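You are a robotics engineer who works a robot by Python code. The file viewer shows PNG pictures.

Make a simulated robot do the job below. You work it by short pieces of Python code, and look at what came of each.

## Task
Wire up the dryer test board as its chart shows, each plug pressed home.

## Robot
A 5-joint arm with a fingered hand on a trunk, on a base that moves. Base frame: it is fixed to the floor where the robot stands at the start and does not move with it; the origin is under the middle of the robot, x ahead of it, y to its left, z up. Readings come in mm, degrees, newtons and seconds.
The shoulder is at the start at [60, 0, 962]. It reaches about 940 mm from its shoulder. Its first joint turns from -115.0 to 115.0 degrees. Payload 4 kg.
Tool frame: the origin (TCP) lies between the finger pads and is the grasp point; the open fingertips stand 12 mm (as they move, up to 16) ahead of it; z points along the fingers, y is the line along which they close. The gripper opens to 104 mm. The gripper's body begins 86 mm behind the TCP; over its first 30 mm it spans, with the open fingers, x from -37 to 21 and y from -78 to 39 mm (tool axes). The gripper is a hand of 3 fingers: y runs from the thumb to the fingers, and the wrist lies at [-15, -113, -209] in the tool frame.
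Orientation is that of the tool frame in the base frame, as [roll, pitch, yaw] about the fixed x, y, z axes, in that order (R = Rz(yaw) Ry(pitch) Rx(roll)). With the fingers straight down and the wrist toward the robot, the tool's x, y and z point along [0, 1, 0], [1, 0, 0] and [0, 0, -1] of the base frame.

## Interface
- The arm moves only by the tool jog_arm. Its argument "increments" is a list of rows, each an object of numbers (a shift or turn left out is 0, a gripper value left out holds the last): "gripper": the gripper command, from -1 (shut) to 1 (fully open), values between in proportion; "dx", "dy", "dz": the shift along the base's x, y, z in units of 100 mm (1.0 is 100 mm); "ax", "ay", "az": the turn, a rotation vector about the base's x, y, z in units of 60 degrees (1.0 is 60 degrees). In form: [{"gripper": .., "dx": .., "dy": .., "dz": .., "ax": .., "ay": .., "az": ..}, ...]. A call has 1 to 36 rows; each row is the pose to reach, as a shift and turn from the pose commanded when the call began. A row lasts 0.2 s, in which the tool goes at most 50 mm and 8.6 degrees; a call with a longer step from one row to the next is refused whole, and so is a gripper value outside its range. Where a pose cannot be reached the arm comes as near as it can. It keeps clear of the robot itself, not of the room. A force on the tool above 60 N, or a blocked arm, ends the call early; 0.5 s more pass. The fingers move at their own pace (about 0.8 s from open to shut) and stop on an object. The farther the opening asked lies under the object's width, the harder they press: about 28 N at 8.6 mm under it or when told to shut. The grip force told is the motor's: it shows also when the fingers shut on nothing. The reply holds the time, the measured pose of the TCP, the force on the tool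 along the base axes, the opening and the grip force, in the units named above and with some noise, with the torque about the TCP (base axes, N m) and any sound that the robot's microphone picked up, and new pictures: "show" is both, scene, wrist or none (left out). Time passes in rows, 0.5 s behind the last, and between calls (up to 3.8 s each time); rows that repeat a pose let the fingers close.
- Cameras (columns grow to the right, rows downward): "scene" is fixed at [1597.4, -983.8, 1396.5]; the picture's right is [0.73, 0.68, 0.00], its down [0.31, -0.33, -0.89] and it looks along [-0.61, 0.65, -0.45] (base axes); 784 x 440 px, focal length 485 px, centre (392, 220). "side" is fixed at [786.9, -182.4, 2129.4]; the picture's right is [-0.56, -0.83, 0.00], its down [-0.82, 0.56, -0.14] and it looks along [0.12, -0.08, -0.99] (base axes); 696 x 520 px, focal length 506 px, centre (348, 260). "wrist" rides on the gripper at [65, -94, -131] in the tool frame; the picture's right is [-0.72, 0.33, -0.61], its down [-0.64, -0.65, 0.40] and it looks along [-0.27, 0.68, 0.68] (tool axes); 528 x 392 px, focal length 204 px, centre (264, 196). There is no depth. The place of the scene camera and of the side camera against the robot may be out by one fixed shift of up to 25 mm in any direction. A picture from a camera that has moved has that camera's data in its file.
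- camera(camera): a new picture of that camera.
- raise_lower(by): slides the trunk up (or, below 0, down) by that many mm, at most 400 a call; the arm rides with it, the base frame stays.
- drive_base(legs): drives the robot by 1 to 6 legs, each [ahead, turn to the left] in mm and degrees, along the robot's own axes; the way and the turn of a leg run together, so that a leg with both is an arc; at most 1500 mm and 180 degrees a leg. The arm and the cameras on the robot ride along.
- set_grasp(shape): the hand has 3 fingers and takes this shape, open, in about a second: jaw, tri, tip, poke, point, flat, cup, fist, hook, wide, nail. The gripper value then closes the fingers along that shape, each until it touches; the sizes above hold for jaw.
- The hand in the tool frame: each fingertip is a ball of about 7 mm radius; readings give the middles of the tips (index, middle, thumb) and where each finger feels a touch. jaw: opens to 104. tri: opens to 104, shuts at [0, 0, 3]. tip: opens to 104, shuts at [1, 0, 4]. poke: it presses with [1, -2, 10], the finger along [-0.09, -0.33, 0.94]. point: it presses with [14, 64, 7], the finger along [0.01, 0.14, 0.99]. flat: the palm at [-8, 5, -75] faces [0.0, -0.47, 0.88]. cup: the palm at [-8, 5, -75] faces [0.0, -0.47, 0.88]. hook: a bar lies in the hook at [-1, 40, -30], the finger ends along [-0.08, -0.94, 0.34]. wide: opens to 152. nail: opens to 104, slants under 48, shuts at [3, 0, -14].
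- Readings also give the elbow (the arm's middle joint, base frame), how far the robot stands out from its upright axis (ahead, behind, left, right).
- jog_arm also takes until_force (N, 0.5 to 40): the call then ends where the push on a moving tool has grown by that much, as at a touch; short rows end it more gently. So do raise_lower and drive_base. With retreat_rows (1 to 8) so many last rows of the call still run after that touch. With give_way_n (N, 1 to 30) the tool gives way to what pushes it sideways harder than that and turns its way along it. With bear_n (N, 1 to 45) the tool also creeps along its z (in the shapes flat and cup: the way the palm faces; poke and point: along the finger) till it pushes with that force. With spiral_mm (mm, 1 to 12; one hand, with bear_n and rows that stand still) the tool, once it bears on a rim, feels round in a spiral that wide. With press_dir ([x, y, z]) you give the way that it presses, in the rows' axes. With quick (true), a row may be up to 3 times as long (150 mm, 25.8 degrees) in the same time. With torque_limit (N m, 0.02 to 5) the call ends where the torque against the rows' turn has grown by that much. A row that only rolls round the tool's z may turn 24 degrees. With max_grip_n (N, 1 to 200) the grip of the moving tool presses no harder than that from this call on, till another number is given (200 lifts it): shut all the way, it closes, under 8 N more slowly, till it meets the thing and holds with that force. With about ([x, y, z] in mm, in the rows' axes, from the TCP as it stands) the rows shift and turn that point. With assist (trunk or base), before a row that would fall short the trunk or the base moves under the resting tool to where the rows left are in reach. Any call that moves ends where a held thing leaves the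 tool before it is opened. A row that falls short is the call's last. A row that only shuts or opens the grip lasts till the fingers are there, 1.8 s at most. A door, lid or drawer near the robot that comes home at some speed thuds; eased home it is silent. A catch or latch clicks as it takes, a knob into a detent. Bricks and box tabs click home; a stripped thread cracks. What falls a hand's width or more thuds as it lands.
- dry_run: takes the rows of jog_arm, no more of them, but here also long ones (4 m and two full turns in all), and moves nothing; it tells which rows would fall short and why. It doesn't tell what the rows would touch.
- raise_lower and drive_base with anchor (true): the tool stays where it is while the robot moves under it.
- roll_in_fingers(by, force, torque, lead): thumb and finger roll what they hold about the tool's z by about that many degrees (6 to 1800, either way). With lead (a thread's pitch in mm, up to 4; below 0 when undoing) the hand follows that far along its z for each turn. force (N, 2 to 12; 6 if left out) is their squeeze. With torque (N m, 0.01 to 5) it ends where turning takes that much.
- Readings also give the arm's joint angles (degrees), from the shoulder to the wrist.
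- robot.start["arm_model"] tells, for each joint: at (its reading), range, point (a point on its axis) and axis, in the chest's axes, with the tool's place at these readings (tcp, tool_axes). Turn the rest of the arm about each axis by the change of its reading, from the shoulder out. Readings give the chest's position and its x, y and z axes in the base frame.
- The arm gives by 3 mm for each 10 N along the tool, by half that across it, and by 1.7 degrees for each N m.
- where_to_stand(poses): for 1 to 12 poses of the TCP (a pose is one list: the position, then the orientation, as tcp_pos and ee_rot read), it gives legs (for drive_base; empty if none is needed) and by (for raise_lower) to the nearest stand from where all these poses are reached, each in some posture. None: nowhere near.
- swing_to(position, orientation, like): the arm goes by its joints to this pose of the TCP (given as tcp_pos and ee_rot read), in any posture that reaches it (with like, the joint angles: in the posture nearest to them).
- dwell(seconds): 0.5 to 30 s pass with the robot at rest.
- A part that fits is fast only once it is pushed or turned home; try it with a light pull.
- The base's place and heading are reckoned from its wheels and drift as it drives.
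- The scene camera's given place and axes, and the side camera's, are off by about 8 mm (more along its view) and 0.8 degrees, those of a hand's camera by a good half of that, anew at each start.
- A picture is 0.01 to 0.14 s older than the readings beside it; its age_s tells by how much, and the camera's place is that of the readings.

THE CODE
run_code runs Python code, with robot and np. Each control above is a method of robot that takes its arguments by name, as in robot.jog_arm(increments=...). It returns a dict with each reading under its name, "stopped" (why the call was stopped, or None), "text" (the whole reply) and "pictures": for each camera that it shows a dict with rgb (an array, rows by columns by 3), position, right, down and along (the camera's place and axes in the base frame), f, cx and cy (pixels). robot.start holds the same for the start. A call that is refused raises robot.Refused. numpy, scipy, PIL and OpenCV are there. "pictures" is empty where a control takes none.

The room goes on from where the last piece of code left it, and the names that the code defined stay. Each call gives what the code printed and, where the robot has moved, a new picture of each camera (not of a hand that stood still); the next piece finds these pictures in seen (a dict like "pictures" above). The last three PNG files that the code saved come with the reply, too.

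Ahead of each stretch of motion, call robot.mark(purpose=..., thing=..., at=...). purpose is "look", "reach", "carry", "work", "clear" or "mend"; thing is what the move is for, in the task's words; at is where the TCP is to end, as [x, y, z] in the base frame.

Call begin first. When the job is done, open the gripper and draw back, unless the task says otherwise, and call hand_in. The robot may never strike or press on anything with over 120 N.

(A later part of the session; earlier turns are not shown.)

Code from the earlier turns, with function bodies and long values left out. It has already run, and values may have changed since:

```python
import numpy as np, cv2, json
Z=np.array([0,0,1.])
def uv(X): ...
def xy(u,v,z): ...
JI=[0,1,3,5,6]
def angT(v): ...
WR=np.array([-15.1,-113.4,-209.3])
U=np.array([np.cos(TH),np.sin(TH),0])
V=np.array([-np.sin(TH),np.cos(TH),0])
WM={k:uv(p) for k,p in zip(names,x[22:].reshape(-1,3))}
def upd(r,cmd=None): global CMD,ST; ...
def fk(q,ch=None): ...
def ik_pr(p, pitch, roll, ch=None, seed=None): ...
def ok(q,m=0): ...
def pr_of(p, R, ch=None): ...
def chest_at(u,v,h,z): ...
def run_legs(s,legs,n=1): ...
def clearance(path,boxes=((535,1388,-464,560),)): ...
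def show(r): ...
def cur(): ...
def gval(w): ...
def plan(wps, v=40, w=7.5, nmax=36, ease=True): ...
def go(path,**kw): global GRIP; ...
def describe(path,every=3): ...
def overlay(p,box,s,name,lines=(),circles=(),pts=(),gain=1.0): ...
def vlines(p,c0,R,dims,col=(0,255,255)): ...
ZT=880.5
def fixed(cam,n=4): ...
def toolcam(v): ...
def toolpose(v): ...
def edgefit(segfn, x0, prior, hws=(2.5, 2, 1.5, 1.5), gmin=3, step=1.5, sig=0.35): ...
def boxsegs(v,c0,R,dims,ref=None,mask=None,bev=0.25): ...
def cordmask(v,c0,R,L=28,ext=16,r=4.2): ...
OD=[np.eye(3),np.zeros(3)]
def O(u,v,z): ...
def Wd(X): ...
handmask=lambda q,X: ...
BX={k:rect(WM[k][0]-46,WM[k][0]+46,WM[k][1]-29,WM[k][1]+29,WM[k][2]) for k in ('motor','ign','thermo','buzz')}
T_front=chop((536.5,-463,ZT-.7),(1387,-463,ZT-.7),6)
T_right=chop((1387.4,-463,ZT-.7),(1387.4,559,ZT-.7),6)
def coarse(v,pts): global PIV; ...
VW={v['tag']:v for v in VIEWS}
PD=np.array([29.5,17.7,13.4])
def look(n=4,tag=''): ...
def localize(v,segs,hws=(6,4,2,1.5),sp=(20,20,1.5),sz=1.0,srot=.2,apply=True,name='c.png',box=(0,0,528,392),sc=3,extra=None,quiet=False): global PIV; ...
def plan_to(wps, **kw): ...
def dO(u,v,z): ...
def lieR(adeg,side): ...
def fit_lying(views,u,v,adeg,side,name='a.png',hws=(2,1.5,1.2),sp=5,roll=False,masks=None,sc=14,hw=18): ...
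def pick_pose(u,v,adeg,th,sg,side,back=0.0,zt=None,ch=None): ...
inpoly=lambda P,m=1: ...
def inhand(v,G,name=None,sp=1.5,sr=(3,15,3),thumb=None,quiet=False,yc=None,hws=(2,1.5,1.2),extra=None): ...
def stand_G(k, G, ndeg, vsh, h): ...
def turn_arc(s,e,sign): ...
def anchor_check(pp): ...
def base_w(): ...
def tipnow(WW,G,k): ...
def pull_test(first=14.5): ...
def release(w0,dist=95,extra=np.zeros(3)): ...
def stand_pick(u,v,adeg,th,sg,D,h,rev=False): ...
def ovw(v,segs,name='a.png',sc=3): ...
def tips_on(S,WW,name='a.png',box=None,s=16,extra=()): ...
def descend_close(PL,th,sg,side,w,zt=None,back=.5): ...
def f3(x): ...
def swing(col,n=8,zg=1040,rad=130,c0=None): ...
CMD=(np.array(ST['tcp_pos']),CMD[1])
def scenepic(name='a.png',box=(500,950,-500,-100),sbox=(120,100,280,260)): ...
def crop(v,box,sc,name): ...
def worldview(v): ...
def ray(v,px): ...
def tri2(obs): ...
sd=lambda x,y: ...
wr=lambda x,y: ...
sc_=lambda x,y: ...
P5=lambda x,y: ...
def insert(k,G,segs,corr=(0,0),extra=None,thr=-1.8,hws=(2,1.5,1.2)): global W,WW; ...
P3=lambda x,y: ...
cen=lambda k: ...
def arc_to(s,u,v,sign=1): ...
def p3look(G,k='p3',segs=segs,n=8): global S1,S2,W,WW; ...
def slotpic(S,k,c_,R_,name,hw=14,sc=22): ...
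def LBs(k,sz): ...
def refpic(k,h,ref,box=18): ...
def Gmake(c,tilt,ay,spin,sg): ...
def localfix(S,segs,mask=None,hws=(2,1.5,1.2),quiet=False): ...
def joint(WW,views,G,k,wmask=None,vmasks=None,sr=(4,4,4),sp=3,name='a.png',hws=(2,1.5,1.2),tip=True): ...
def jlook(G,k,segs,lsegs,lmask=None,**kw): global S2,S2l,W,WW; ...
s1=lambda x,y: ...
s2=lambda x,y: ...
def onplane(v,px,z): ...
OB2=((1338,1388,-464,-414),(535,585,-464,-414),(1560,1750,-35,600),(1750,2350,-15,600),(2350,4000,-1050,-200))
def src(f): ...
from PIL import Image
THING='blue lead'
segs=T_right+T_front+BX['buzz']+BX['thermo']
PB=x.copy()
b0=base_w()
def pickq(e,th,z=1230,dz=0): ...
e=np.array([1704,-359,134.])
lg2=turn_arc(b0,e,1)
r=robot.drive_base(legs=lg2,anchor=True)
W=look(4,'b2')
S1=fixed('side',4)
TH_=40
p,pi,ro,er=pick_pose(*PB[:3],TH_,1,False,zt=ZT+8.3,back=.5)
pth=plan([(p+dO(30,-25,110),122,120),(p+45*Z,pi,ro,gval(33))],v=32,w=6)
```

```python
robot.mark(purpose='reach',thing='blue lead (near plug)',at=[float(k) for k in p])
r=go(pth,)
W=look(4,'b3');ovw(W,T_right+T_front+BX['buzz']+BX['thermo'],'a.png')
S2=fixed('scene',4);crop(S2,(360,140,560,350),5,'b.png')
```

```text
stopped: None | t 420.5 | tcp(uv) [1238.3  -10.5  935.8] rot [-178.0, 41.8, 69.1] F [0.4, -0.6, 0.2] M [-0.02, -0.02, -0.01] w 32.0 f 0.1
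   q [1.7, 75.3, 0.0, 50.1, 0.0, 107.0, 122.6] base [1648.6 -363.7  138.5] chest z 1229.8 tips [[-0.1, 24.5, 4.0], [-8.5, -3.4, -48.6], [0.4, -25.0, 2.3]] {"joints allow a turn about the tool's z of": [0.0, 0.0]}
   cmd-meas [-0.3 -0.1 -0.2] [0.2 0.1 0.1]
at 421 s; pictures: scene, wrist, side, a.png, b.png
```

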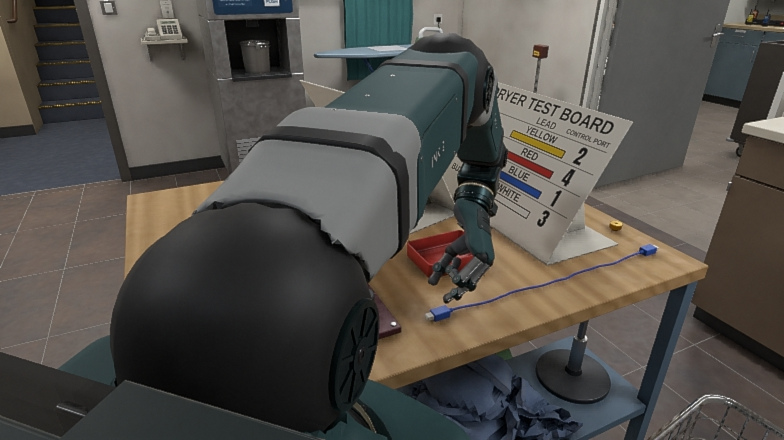

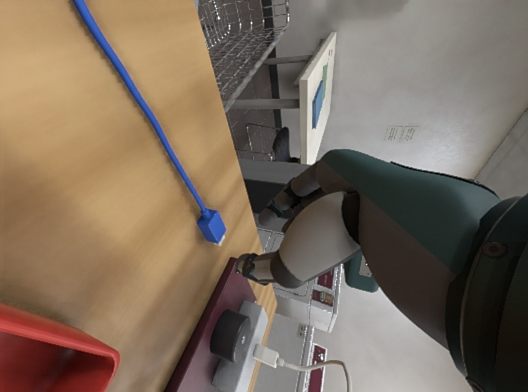

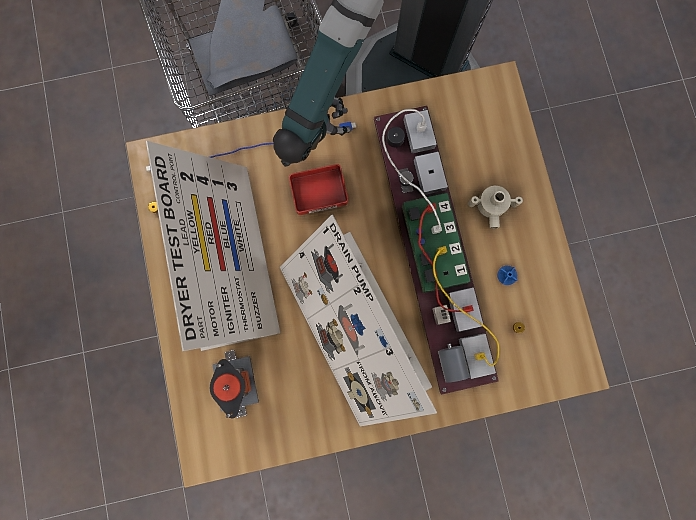

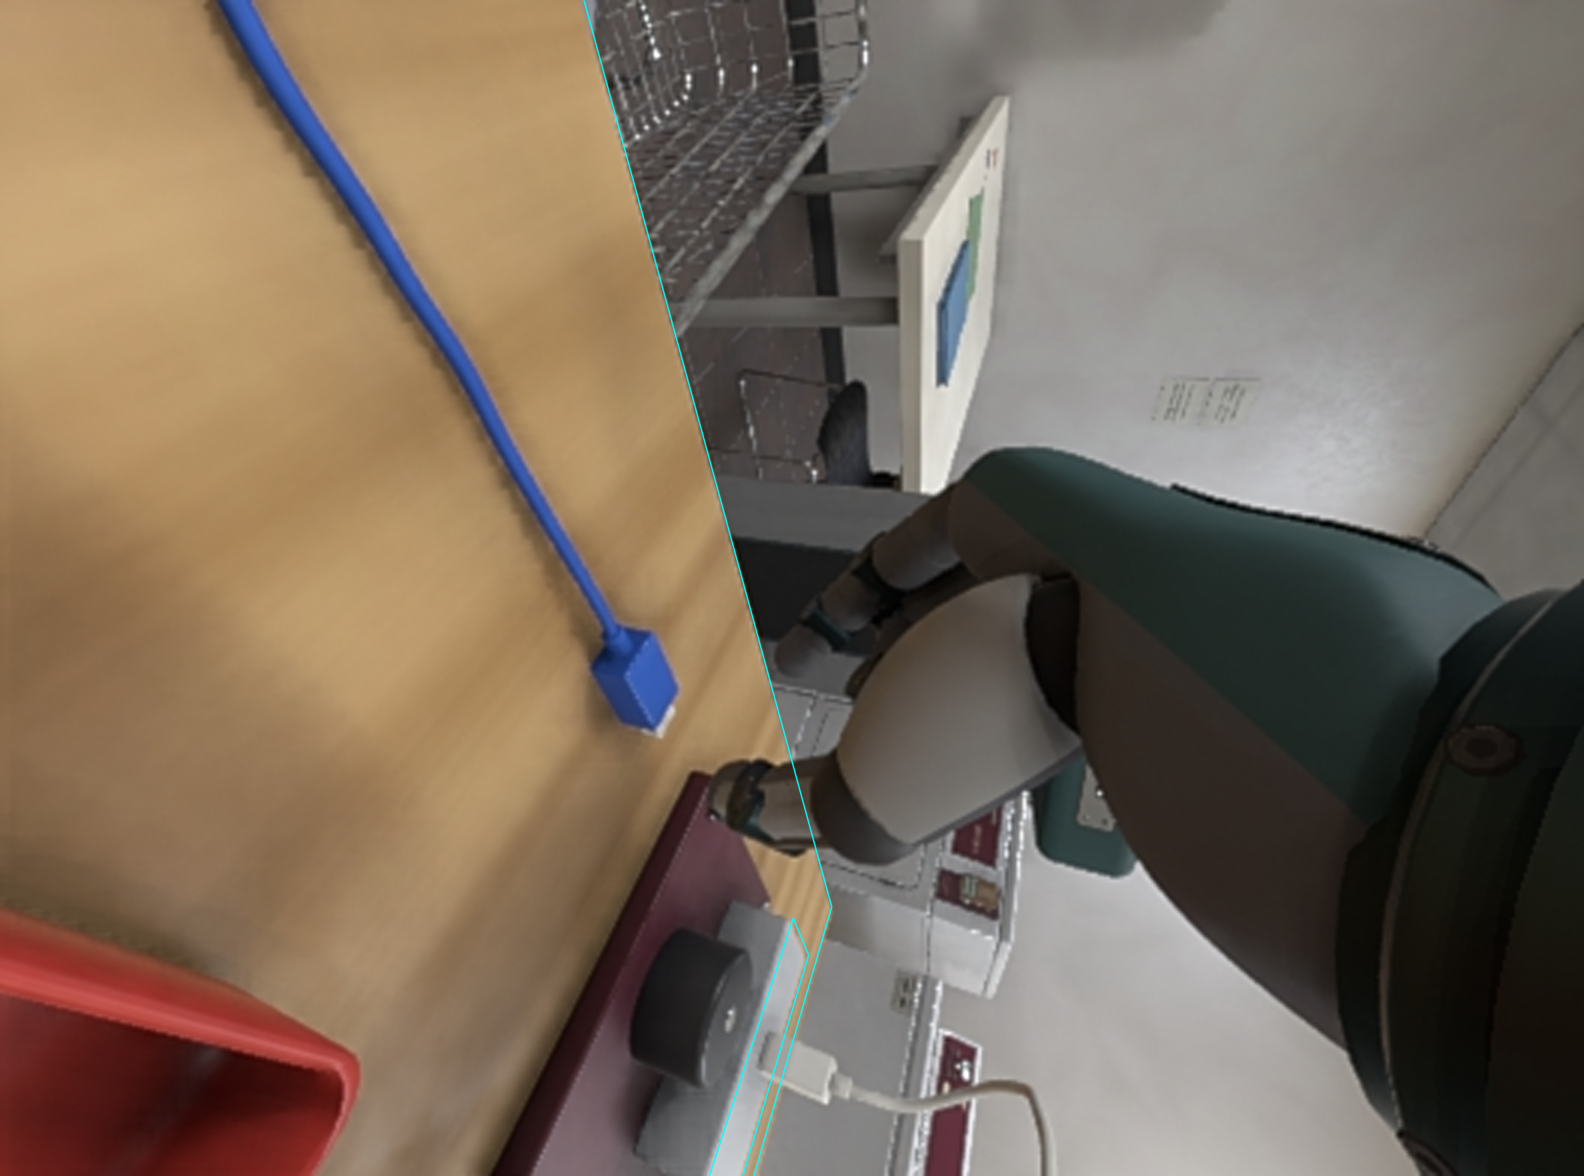

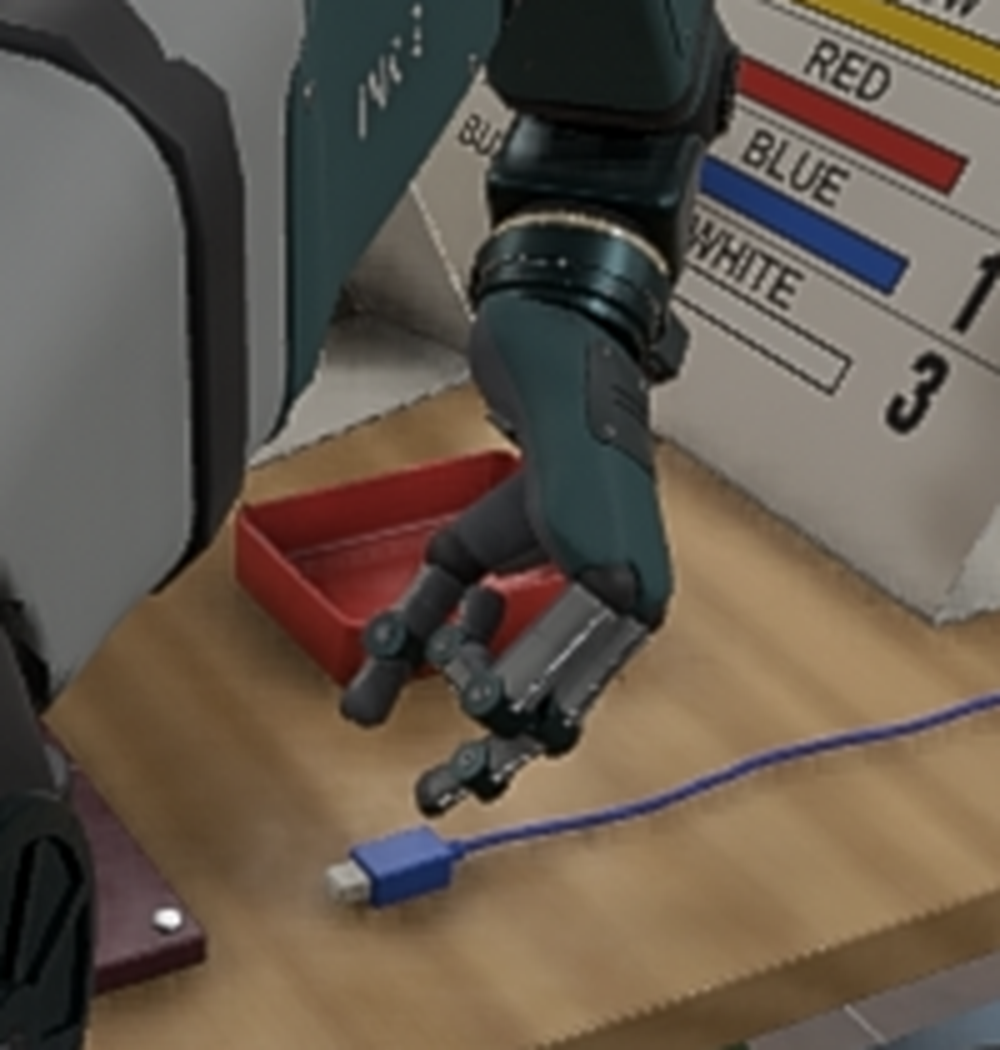

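```python
segs_=T_right[:4]+T_front[4:]+BX['buzz'][0:4]
WW=localize(W,T_right[:4]+T_front[4:],hws=(2.5,1.5,1.2),sp=(2,2,.3),sz=1.5,name=None)
print(Wd(CMD[0]),uv(toolpose(WW)[0]))
S2l=S2
x,c_,R_=fit_lying([WW],*PB[:3],False,name='a.png')
for px in [(358,1080),(340,1050),(0,915),(320,1170)]: print(uv(onplane(WW,P3(*px),910)))
tips_on(S2,WW,'b.png',extra=vlines(S2,c_,R_,PD))
print(uv(WW['position']))
```

```text
localize [-1.29, -0.71, -0.18, -0.9, 0.04, -0.27, 0.08] sd [1.28, 1.95, 0.2, 0.8] rms 0.14 97
[1304.5    9.2  936.5] [1305.3    8.5  935. ]
lying [1305.8    7.7  270.1   -1.1    0.4   -0.7] sd [0.3 0.5 0.4 0.3 0.3 0.3] rms 0.21 121
[1204.7   47.2  910. ]
[1207.4   54.7  910. ]
[1210.   105.2  910. ]
[1194.4   43.   910. ]
[1219.2  154.7  991.5]
at 421 s; pictures: a.png, b.png
```

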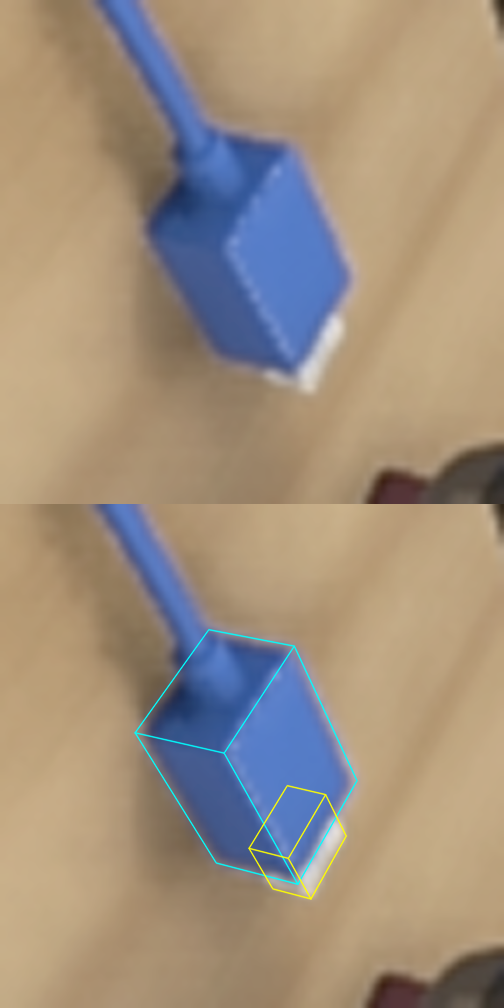

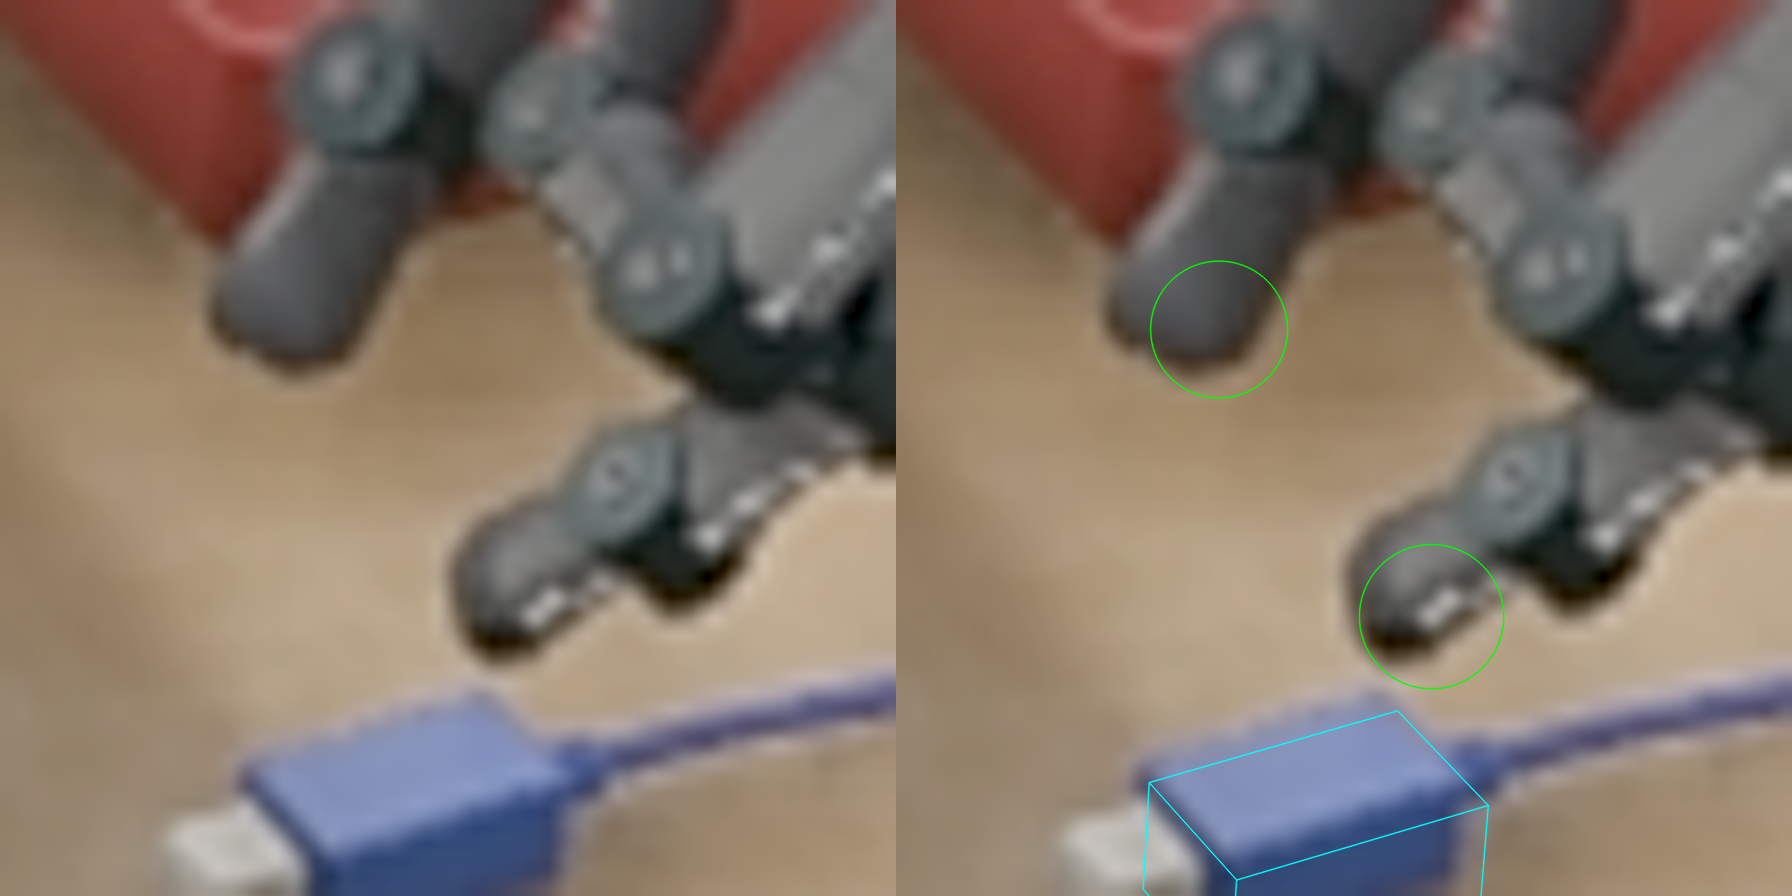

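```python
Wa=localize(VW['b2'],segs,hws=(3,2,1.5,1.2),sp=(6,6,1.5),sz=2,name=None)
Wb=localize(W,T_right[:4]+T_front[4:],hws=(2.5,1.5,1.2),sp=(.5,.5,.1),sz=.7,name=None)
print(uv(toolpose(Wb)[0]),Wd(CMD[0]))
def fit_sz(views,x0,side=False):
    g=lambda x:(xy(x[0],x[1],ZT+((PD[1]+x[5]) if side else (PD[2]+x[6]))/2+x[3]),lieR(x[2],side),PD+x[4:7])
    def sf(x,xs):
        out=[]
        for vw in views:
            cm=cordmask(vw,*g(xs)[:2]);out+=boxsegs(vw,*g(x),ref=g(xs),mask=lambda q,X,cm=cm:cm(q,X) or handmask(q,X))
        return out
    s=edgefit(sf,np.r_[x0[:3],0,0,0,0],lambda x:np.r_[(x[:2]-x0[:2])/5,(x[2]-x0[2])/10,x[3]/.5,x[4:7]/2],hws=(2,1.5,1.2),step=1)
    print(s.x,s.sd,s.rms);return s.x
for vs in ([Wa],[Wb],[Wa,Wb]): xx=fit_sz(vs,PB)
```

```text
localize [1.59, 1.14, 0.18, 0.22, 0.22, -0.11, -0.0] sd [0.25, 0.18, 0.2, 0.39] rms 0.20 368
localize [-0.22, -0.1, -0.07, -0.32, 0.1, -0.33, 0.28] sd [0.45, 0.5, 0.09, 0.35] rms 0.15 97
[1304.3    7.9  935.6] [1303.5    8.7  936.5]
[1302.4    6.7  269.5    0.     1.1    1.1   -2.8] [0.2 0.1 0.5 0.5 0.2 0.2 0.6] 0.15406986255223432
[1304.7    7.3  270.8    0.     0.5    0.1   -0.5] [0.4 0.7 0.3 0.5 0.3 0.1 0.1] 0.17687273237154028
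[1304.     7.7  271.1    0.7    1.2   -0.3   -0.7] [0.1 0.1 0.3 0.1 0.2 0.1 0.1] 0.3647027007785088
at 421 s; pictures: none, as the robot has not moved
```

```python
WW=Wb;PL=np.array([1304.4,7.3,270.5])
r=descend_close(PL,TH_,1,False,17,zt=ZT+8.3)
W=look(6,'b4');WW=localize(W,T_right[:4]+T_front[4:],hws=(2.5,1.5,1.2),sp=(.5,.5,.1),sz=.7,name=None)
pw,Rw=toolpose(WW);G0=(Rw.T@(xy(PL[0],PL[1],ZT+PD[2]/2)-pw),Rw.T@lieR(PL[2],False));print(G0[0],np.degrees(np.arcsin(G0[1][2,0])))
G,_=inhand(W,G0,name='a.png',sr=(3,6,4));print(r.get('touch'))
S2=fixed('scene',4);crop(S2,(380,190,540,350),6,'b.png')
```

```text
to [1304.4    9.6  891.5] from [1304.3    7.9  935.6] [-2.   1.8 -3.9]
stopped: stopped in row 11: the force on the tool changed by as much as was asked; the commanded pose now lies on the row's line, as far along as the tool got | t 424.4 | tcp(uv) [1236.9   -9.8  892.6] rot [-177.5, 41.6, 69.3] F [0.1, -0.8, 1.9] M [-0.03, -0.07, -0.02] w 32.4 f 0.1
   q [1.8, 81.6, 0.0, 44.8, 0.0, 105.6, 122.5] base [1648.7 -363.9  138.6] chest z 1229.8 tips [[-0.1, 24.5, 4.0], [-8.5, -3.4, -48.6], [0.4, -25.0, 2.3]] {'touch': [[3.0, 25.8, 11.9], None, None], "joints allow a turn about the tool's z of": [0.0, 0.0], 'stopped in row 11': "the force on the tool changed by as much as was asked; the commanded pose now lies on the row's line, as far along as the tool got"}
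   cmd-meas [ 1.9  0.  -2. ] [-0.2 -0.1  0.5]
stopped: None | t 426.1 | tcp(uv) [1237.4   -9.9  891.6] rot [-177.3, 41.6, 69.4] F [0.1, -0.4, 0.1] M [0.01, -0.03, 0.02] w 18.3 f 28.1
   q [1.8, 81.4, 0.0, 45.1, 0.0, 105.5, 122.4] base [1648.5 -363.8  138.5] chest z 1229.8 tips [[0.7, 12.9, 2.7], [-7.7, -3.0, -59.0], [0.0, -13.0, 2.4]] {'mean force': [-0.04, 0.25, 0.29], 'touch': [[1.1, 10.8, 2.5], None, [-0.2, -8.4, 1.6]], "joints allow a turn about the tool's z of": [0.0, 0.0]}
   cmd-meas [-0.5  0.1  1.5] [ 0.  -0.1  0. ]
localize [0.52, 0.2, 0.18, 0.5, -0.13, 0.52, -0.71] sd [0.47, 0.5, 0.09, 0.28] rms 0.25 73
[3.1 3.1 7.3] 41.69347966139291
in hand: centre [3.2 1.3 4.9] tilt 37.7 axis y -4.3 spin -3.4 change [ 0.1 -1.8 -2.4  5.1 -4.1  7.7] sd [0.5 0.4 0.6 1.6 1.2 1.6] rms 0.19 47
[[1.1, 10.8, 2.5], None, [-0.2, -8.4, 1.6]]
at 426 s; pictures: scene, wrist, side, a.png, b.png
```

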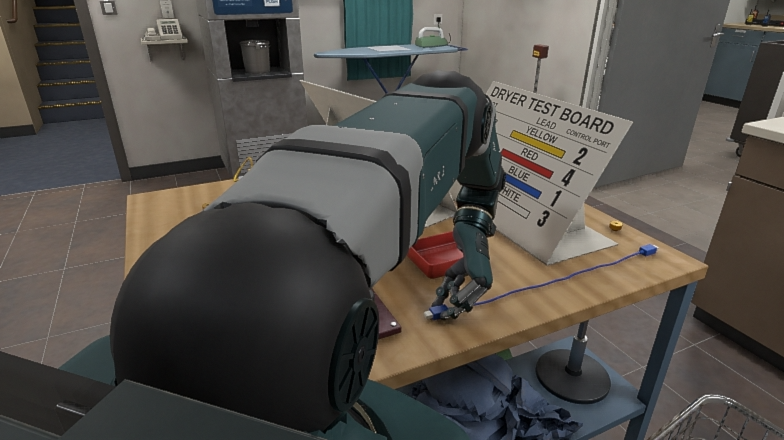

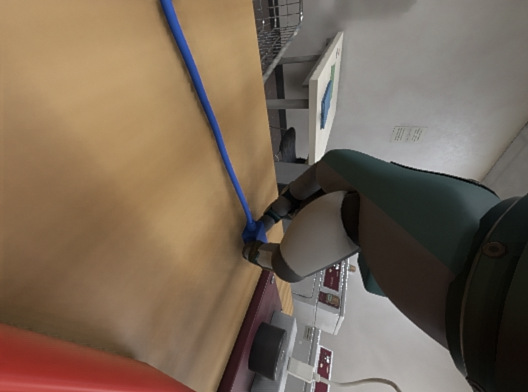

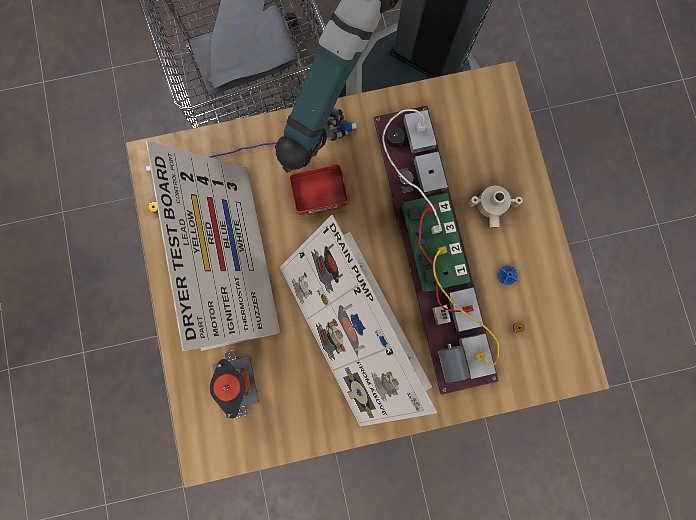

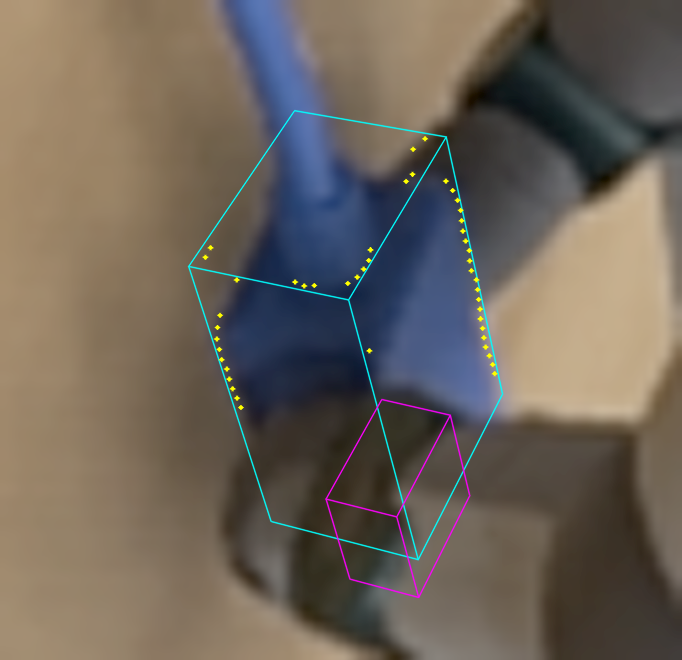

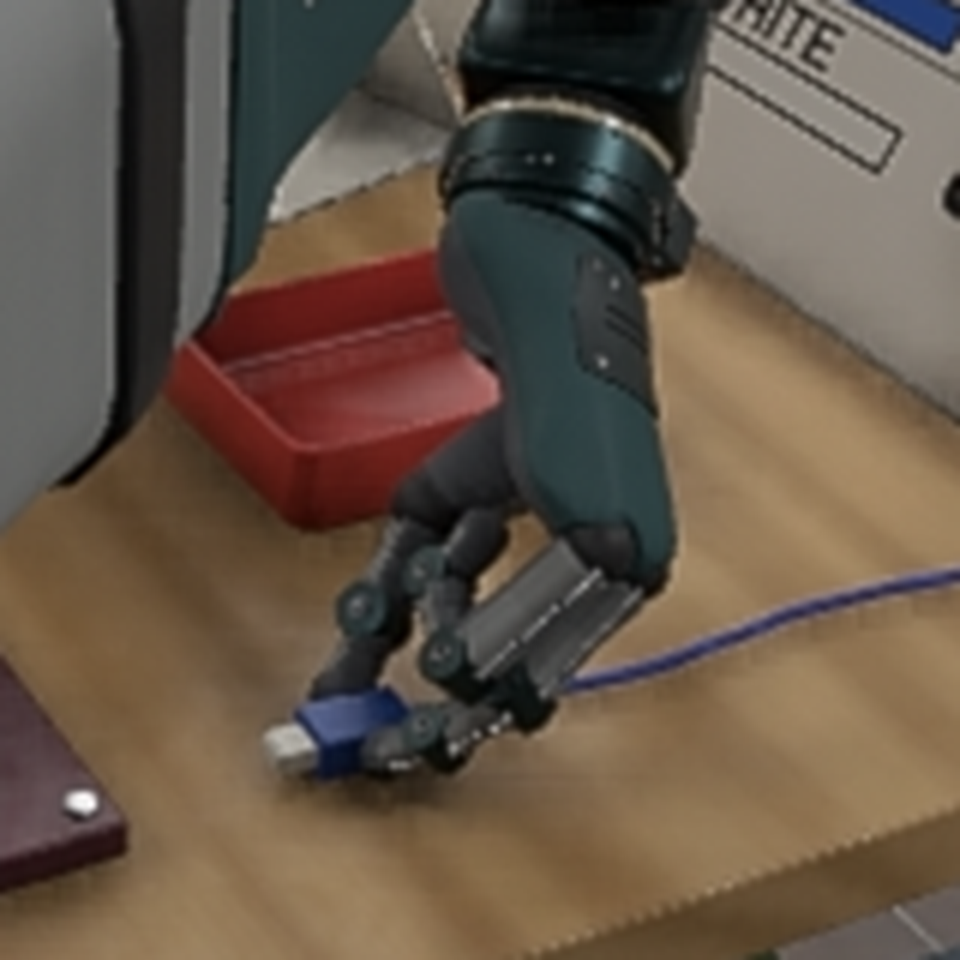

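```python
S2=fixed('scene',8);W=look(8,'b4');print(W['st']['tcp_pos'],W['st']['touch'],W['st']['grip_width'])
tv=toolcam(W)
ims=[]
for c in [(3,1.2,7.3),(1.5,1.2,6),(1,1.2,4.5)]:
    Gt=Gmake(c,41,0,0,1)
    ims.append(overlay(tv,(230,210,280,265),11,None,vlines(tv,*Gt,PD),gain=1.9))
Image.fromarray(np.hstack(ims)).save('a.png')
G,_=inhand(W,Gmake((1.5,1.2,6),41,0,0,1),name='b.png',sr=(3,6,4),sp=2.5,hws=(3,2,1.5,1.2))
```

```text
[1149.3, -458.7, 891.6] [[1.1, 10.8, 2.5], None, [-0.2, -8.4, 1.6]] 18.3
in hand: centre [0.9 0.6 6. ] tilt 42.5 axis y 3.5 spin 0.2 change [-0.6 -0.6  0.  -2.5  1.6 -2.5] sd [0.4 0.4 0.5 1.2 0.9 1.2] rms 0.17 68
at 426 s; pictures: a.png, b.png
```

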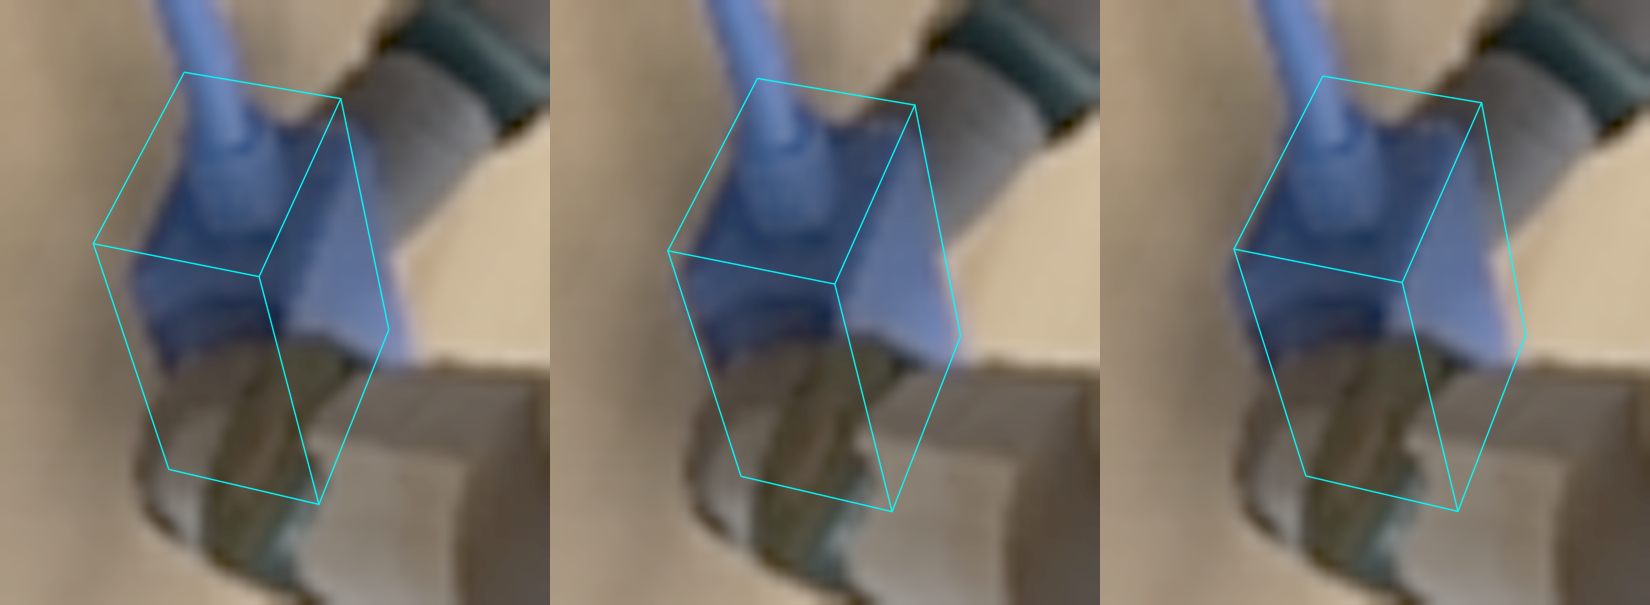

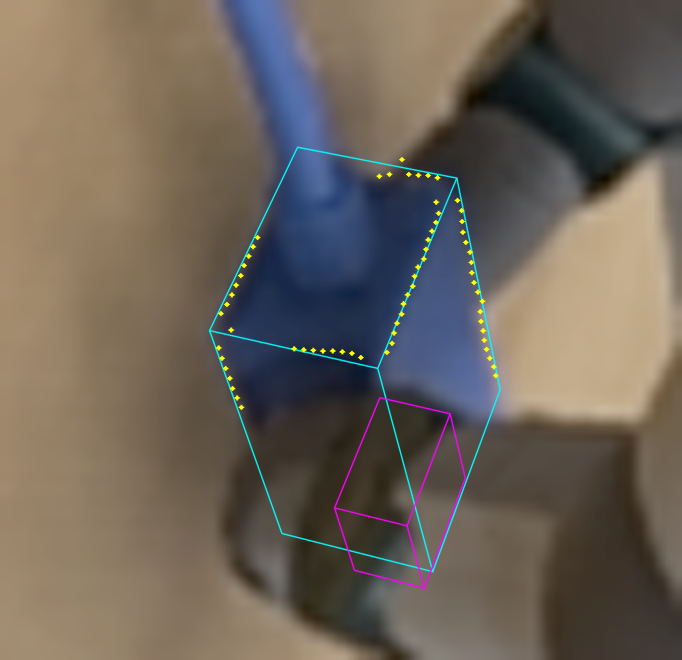

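```python
GA=G
for vsh in (-690,-700,-720):
    for tl in (40,42.5):
        Gt=Gmake(G[0],tl,0,0,1);s_,D=stand_G('thermo',Gt,180,vsh,58);print(vsh,tl,s_.round(),round(D))
s_,D=stand_G('thermo',G,180,-700,58);print('as measured',s_.round(),round(D))
b0=base_w();print(b0,cur()[1:],Wd(CMD[0]))
def sim(pth,B,G,L=470):
    B=np.array(B,float);out=[]
    for p,R,g,q in pth:
        a_=OD[0].T@(R@G[1][:,0]);A=Wd(p+R@G[0])-uv(a_)*45;h=A[2]-890;Lr=L-30+15
        l=np.sqrt(max(Lr**2-h**2,0));d=B-A[:2];n=np.hypot(*d)
        if n>l: B=A[:2]+d/n*l
        out.append(B.copy());print('tcp',Wd(p).round(),'A',A.round(),'a',round(angT(a_)%360),round(np.degrees(np.arcsin(-a_[2]))),'B',B.round(),'q',q[JI].round(),ok(q))
    return out
p0,pi,ro=cur()
pth=plan_to([(O(1312,10,930),pi-2,ro),(O(1365,-60,1080),118,125),(O(1400,-240,1310),95,128),(O(1415,-440,1350),90,128)],v=28,w=6)
_=sim(pth,(1304,500),G)
```

```text
-690 40 [1691. -741.   58.] 581
-690 42.5 [1670. -741.   58.] 570
-700 40 [1701. -751.   58.] 596
-700 42.5 [1679. -751.   58.] 584
-720 40 [1721. -771.   58.] 624
-720 42.5 [1699. -771.   58.] 612
as measured [1716. -751.   58.] 617
[1695.3 -364.7  135.7] (np.float64(141.94381472038876), np.float64(122.77810776452677)) [1302.     9.4  894. ]
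tcp [1306.   10.  907.] A [1307.   52.  903.] a 269 1 B [1304.  500.] q [  2.  78.  49. 104. 123.] True
tcp [1313.   10.  934.] A [1314.   51.  931.] a 268 3 B [1304.  500.] q [  3.  71.  57. 101. 123.] True
tcp [1321.    5.  960.] A [1323.   47.  959.] a 268 5 B [1304.  496.] q [  3.  64.  67.  96. 123.] True
tcp [1331.   -4.  985.] A [1332.   38.  986.] a 267 7 B [1305.  482.] q [  3.  56.  76.  91. 123.] True
tcp [1340.  -16. 1009.] A [1342.   26. 1011.] a 267 10 B [1307.  463.] q [  3.  48.  85.  86. 124.] True
tcp [1350.  -29. 1031.] A [1352.   13. 1036.] a 266 13 B [1309.  441.] q [  3.  41.  93.  81. 124.] True
tcp [1358.  -43. 1054.] A [1360.   -2. 1060.] a 266 16 B [1312.  417.] q [  2.  34. 100.  78. 125.] True
tcp [1364.  -58. 1077.] A [1366.  -17. 1085.] a 265 18 B [1315.  391.] q [  1.  28. 106.  75. 125.] True
tcp [1369.  -72. 1100.] A [1371.  -32. 1110.] a 265 20 B [1319.  363.] q [  0.  22. 110.  74. 125.] True
tcp [1373.  -86. 1124.] A [1374.  -46. 1135.] a 266 22 B [1323.  334.] q [ -1.  16. 113.  74. 126.] True
tcp [1376. -100. 1148.] A [1377.  -60. 1160.] a 266 24 B [1327.  303.] q [ -2.  10. 116.  75. 126.] True
tcp [1379. -114. 1172.] A [1380.  -74. 1185.] a 266 25 B [1332.  268.] q [ -4.   5. 118.  76. 126.] True
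tcp [1382. -129. 1196.] A [1382.  -89. 1210.] a 266 27 B [1337.  231.] q [ -5.  -0. 119.  77. 127.] True
tcp [1385. -144. 1219.] A [1385. -105. 1234.] a 267 28 B [1343.  190.] q [ -7.  -5. 120.  79. 127.] True
tcp [1387. -160. 1241.] A [1387. -122. 1258.] a 268 29 B [1349.  144.] q [ -9.  -9. 121.  81. 127.] True
tcp [1390. -178. 1263.] A [1388. -140. 1280.] a 269 30 B [1356.   93.] q [-12. -14. 121.  83. 128.] True
tcp [1393. -197. 1282.] A [1390. -160. 1300.] a 271 31 B [1364.   36.] q [-15. -18. 121.  85. 128.] True
tcp [1397. -219. 1299.] A [1392. -182. 1318.] a 274 32 B [1372.  -28.] q [-18. -21. 121.  86. 128.] False
tcp [1401. -244. 1312.] A [1393. -207. 1330.] a 277 33 B [1380.  -94.] q [-23. -25. 122.  88. 128.] False
tcp [1404. -270. 1321.] A [1394. -234. 1340.] a 282 33 B [1387. -169.] q [-28. -27. 122.  89. 128.] False
tcp [1407. -297. 1329.] A [1393. -262. 1349.] a 287 34 B [1393. -262.] q [-34. -29. 122.  90. 128.] False
tcp [1409. -322. 1336.] A [1392. -290. 1356.] a 292 34 B [1392. -290.] q [-40. -30. 121.  91. 128.] False
tcp [1410. -348. 1341.] A [1390. -317. 1361.] a 298 34 B [1390. -317.] q [-46. -31. 121.  91. 128.] False
tcp [1412. -373. 1345.] A [1389. -344. 1366.] a 304 35 B [1389. -344.] q [-52. -31. 120.  91. 128.] False
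tcp [1413. -399. 1348.] A [1387. -373. 1369.] a 309 35 B [1387. -373.] q [-58. -30. 119.  91. 128.] False
tcp [1414. -426. 1350.] A [1386. -403. 1370.] a 315 35 B [1386. -403.] q [-64. -29. 118.  90. 128.] False
tcp [1415. -440. 1350.] A [1386. -418. 1371.] a 318 35 B [1386. -418.] q [-66. -28. 118.  90. 128.] False
at 426 s; pictures: none, as the robot has not moved
```

```python
pth=plan_to([(O(1312,10,930),pi-2,ro),(O(1358,-55,1075),116,125),(O(1380,-185,1255),90,128)],v=30,w=6)
_=sim(pth,(1304,500),G)
eT=np.array([1705,-757,58.]);lg3=arc_to(b0,eT[0],eT[1],-1);pp=run_legs(b0,lg3,30);print(lg3,pp[-1],clearance(pp,OB2[:1]),clearance(pp,OB2[2:]))
for tgt in [(1705,-757),(1720,-757),(1737,-750)]:
    l=arc_to(b0,*tgt,-1);pp=run_legs(b0,l,30);print(tgt,np.round(l),pp[-1].round(),clearance(pp,OB2[:1]).round(),clearance(pp,OB2[2:]).round())
    w=Wd(pth[-1][0]+pth[-1][1]@WR);sh=pp[-1][:2]+60*np.array([np.cos(np.radians(pp[-1][2])),np.sin(np.radians(pp[-1][2]))]);print('  wrist dist',np.hypot(np.hypot(*(w[:2]-sh)),w[2]-1230))
    ch=chest_at(*pp[-1],1230)
    for tl in (39,42.5):
      for ay in (0,3.5):
        Gt=Gmake(G[0],tl,ay,0,1);best=None
        Rp=[np.stack([-Z,wv,np.cross(-Z,wv)],1)@Gt[1].T for wv in (V,-V)];R=max(Rp,key=lambda R:-R[:,2]@U);p=xy(WM['thermo'][0],WM['thermo'][1],WM['thermo'][2]+15)-R@Gt[0]
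        a,b,er=pr_of(p,R,ch);print('    ',tl,ay,round(a),round(b),er.round(1),ik_pr(p,a,b,ch)[JI].round())
```

```text
tcp [1306.   10.  908.] A [1307.   52.  904.] a 269 1 B [1304.  500.] q [  2.  78.  49. 104. 123.] True
tcp [1313.   10.  935.] A [1314.   51.  932.] a 268 3 B [1304.  500.] q [  3.  71.  58. 101. 123.] True
tcp [1321.    4.  962.] A [1323.   46.  961.] a 268 5 B [1304.  495.] q [  3.  63.  67.  96. 123.] True
tcp [1330.   -5.  988.] A [1332.   37.  988.] a 267 8 B [1305.  480.] q [  3.  55.  77.  90. 123.] True
tcp [1339.  -17. 1012.] A [1341.   24. 1015.] a 267 12 B [1307.  460.] q [  3.  47.  87.  84. 124.] True
tcp [1347.  -31. 1035.] A [1349.   10. 1041.] a 266 15 B [1309.  438.] q [  2.  39.  95.  79. 124.] True
tcp [1354.  -45. 1059.] A [1356.   -5. 1067.] a 265 18 B [1312.  412.] q [  1.  32. 102.  75. 125.] True
tcp [1360.  -60. 1083.] A [1362.  -19. 1093.] a 265 21 B [1315.  385.] q [  0.  25. 108.  72. 125.] True
tcp [1364.  -74. 1107.] A [1366.  -34. 1119.] a 265 23 B [1318.  356.] q [ -1.  18. 113.  70. 126.] True
tcp [1368.  -90. 1131.] A [1370.  -50. 1145.] a 264 25 B [1322.  324.] q [ -2.  12. 117.  69. 126.] True
tcp [1372. -105. 1155.] A [1374.  -67. 1170.] a 264 28 B [1327.  289.] q [ -3.   5. 120.  69. 126.] True
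tcp [1375. -122. 1178.] A [1377.  -84. 1194.] a 264 30 B [1332.  252.] q [ -5.  -1. 123.  69. 127.] True
tcp [1377. -139. 1200.] A [1379. -101. 1218.] a 264 31 B [1337.  211.] q [ -7.  -7. 125.  69. 127.] True
tcp [1379. -157. 1223.] A [1380. -120. 1242.] a 264 33 B [1343.  167.] q [-10. -12. 126.  70. 127.] True
tcp [1380. -176. 1244.] A [1380. -139. 1264.] a 265 34 B [1349.  118.] q [-12. -17. 127.  72. 128.] True
tcp [1380. -185. 1255.] A [1380. -149. 1276.] a 266 35 B [1352.   91.] q [-14. -20. 127.  72. 128.] False
[[-434.2861458638874, -88.50930520025025]] [1705.  -757.    47.2] 29.99124831649806 50.35141207554881
(1705, -757) [[-434.  -89.]] [1705. -757.   47.] 30.0 50.0
  wrist dist 673.2683534973803
     39 0 30 64 [ 0.1 -0.1 -0.3] [-88.  74.  61. -15.  64.]
     39 3.5 33 66 [ 0.6 -0.6 -1.4] [-88.  74.  60. -11.  66.]
     42.5 0 33 62 [-0.4  0.4  0.8] [-88.  74.  60. -11.  62.]
     42.5 3.5 35 64 [ 0.2 -0.2 -0.3] [-88.  74.  59.  -7.  64.]
(1720, -757) [[-431.  -84.]] [1720. -757.   52.] 30.0 50.0
  wrist dist 676.6172364221727
     39 0 30 64 [-0.1  0.1  0.3] [-85.  75.  59. -14.  64.]
     39 3.5 33 66 [ 0.4 -0.4 -0.8] [-85.  75.  58. -10.  66.]
     42.5 0 33 62 [-0.6  0.6  1.3] [-85.  75.  57. -10.  62.]
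     42.5 3.5 35 64 [-0.1  0.1  0.1] [-85.  75.  56.  -6.  64.]
(1737, -750) [[-420.  -79.]] [1737. -750.   57.] 30.0 50.0
  wrist dist 675.2381281447819
     39 0 30 65 [-0.5  0.4  1.1] [-81.  76.  58. -13.  65.]
     39 3.5 33 67 [ 0.  -0.  -0.1] [-81.  76.  56.  -9.  67.]
     42.5 0 33 63 [-1.   0.9  2.1] [-81.  75.  56.  -9.  63.]
     42.5 3.5 35 65 [-0.5  0.4  0.9] [-81.  76.  55.  -5.  65.]
at 426 s; pictures: none, as the robot has not moved
```

```python
pth=plan_to([(O(1312,10,930),pi-2,ro),(O(1356,-55,1070),116,125),(O(1376,-180,1228),90,128)],v=26,w=6)
print(all(ok(k[3]) for k in pth),pth[-1][3][JI],len(pth))
robot.mark(purpose='carry',thing=THING,at=[float(k) for k in O(WM['thermo'][0],WM['thermo'][1],975)])
r=go(pth);print(r.get('touch'))
W=look(4,'b5');G1,_=inhand(W,G,name='a.png',sr=(3,6,4))
```

```text
True [-13.5 -17.2 129.9  67.3 128. ] 17
stopped: None | t 429.8 | tcp(uv) [1322.  -195.3 1225.2] rot [-142.9, -0.2, 93.3] F [1.0, 0.1, -0.3] M [-0.01, -0.03, 0.02] w 17.8 f 28.0
   q [-13.4, -17.5, 0.0, 130.4, 0.0, 67.0, 127.3] base [1648.7 -364.   138.5] chest z 1229.8 tips [[0.7, 12.9, 2.7], [-7.7, -3.0, -59.0], [0.0, -13.0, 2.4]] {'touch': [[0.9, 8.5, 3.3], None, [0.2, -9.6, 1.7]], "joints allow a turn about the tool's z of": [0.0, 0.0]}
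   cmd-meas [-1.7  0.1  1.9] [-0.4 -0.  -0.5]
[[0.9, 8.5, 3.3], None, [0.2, -9.6, 1.7]]
in hand: centre [1.  0.1 5.6] tilt 40.7 axis y 2.7 spin 0.1 change [ 0.1 -0.5 -0.5  0.6 -1.8  0.5] sd [0.3 0.4 0.5 0.8 0.7 0.9] rms 0.15 64
at 430 s; pictures: scene, wrist, side, a.png
```

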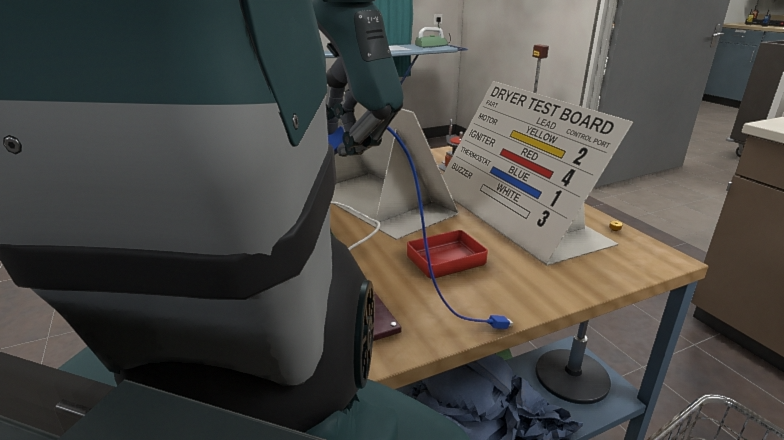

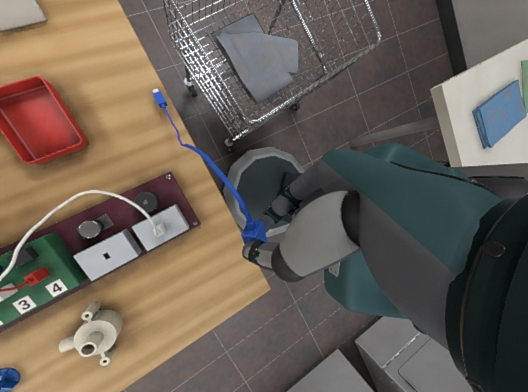

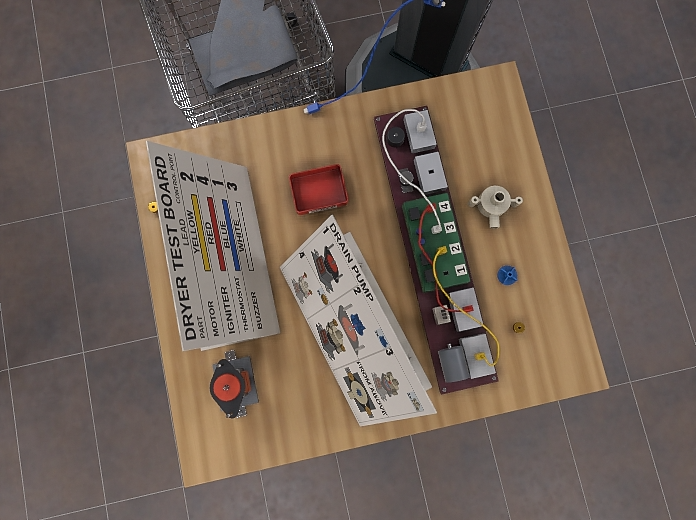

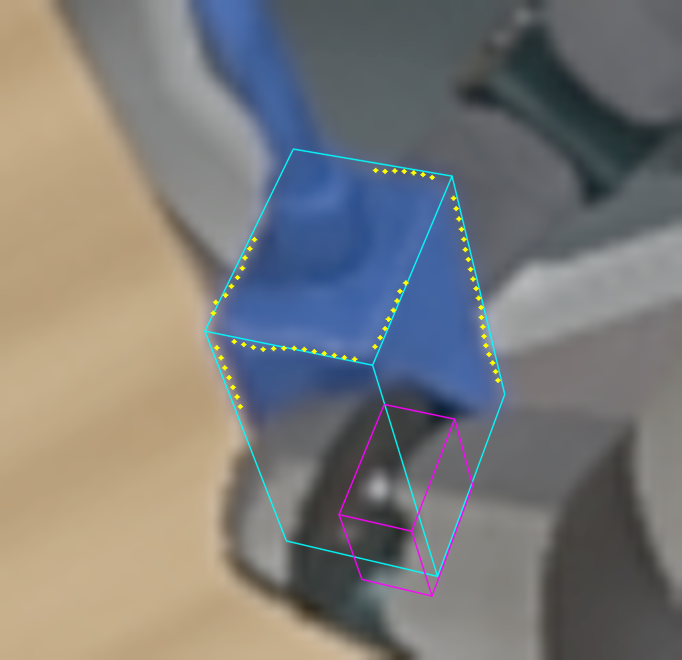

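```python
G=G1
WW=localize(W,segs,hws=(3,2,1.5,1.2),sp=(4,4,.8),sz=2,name=None);b0=base_w();print(b0,Wd(CMD[0]))
print('B',uv(onplane(WW,(160,99),ZT+7)))
lg3=arc_to(b0,1716,-755,-1);pp=run_legs(b0,lg3,30);print(lg3,pp[-1],clearance(pp,OB2[:1]),clearance(pp,OB2[2:]));anchor_check(pp)
r=robot.drive_base(legs=lg3,anchor=True);upd(r);show(r);print(base_w(),Wd(CMD[0]),cur()[1:])
W=look(4,'b6');ovw(W,segs,'a.png')
```

```text
localize [-2.77, 1.61, -0.04, -2.25, 0.11, -0.13, 0.0] sd [0.42, 0.31, 0.2, 0.37] rms 0.25 364
[1698.3 -366.5  135.7] [1378.7 -181.7 1228. ]
B [1367.4   77.3  887.5]
[[-428.1085778484708, -86.19679227744558]] [1716.  -755.    49.5] 32.937077993681896 51.9635994854267
wrist distance 374.0 668.0 joint 1 16.0 73.0
stopped: None | t 443.5 | tcp(uv) [1323.  -203.7 1225.6] rot [-143.0, -0.1, 93.5] F [0.5, -0.3, -0.8] M [-0.02, 0.01, 0.01] w 17.3 f 27.8
   q [-73.0, 45.6, 0.0, 47.0, 0.0, 87.3, 101.0] base [1690.3 -758.2   52.8] chest z 1229.6 tips [[0.7, 12.9, 2.7], [-7.7, -3.0, -59.0], [0.0, -13.0, 2.4]] {'touch': [[0.7, 9.0, 1.5], None, [-0.3, -8.5, 2.1]], 'cut short': 'leg 1'}
[1720.3 -762.3   49.9] [1380.9 -190.3 1226.5] (np.float64(89.88031789856075), np.float64(101.02881270307591))
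at 444 s; pictures: scene, wrist, side, a.png
```

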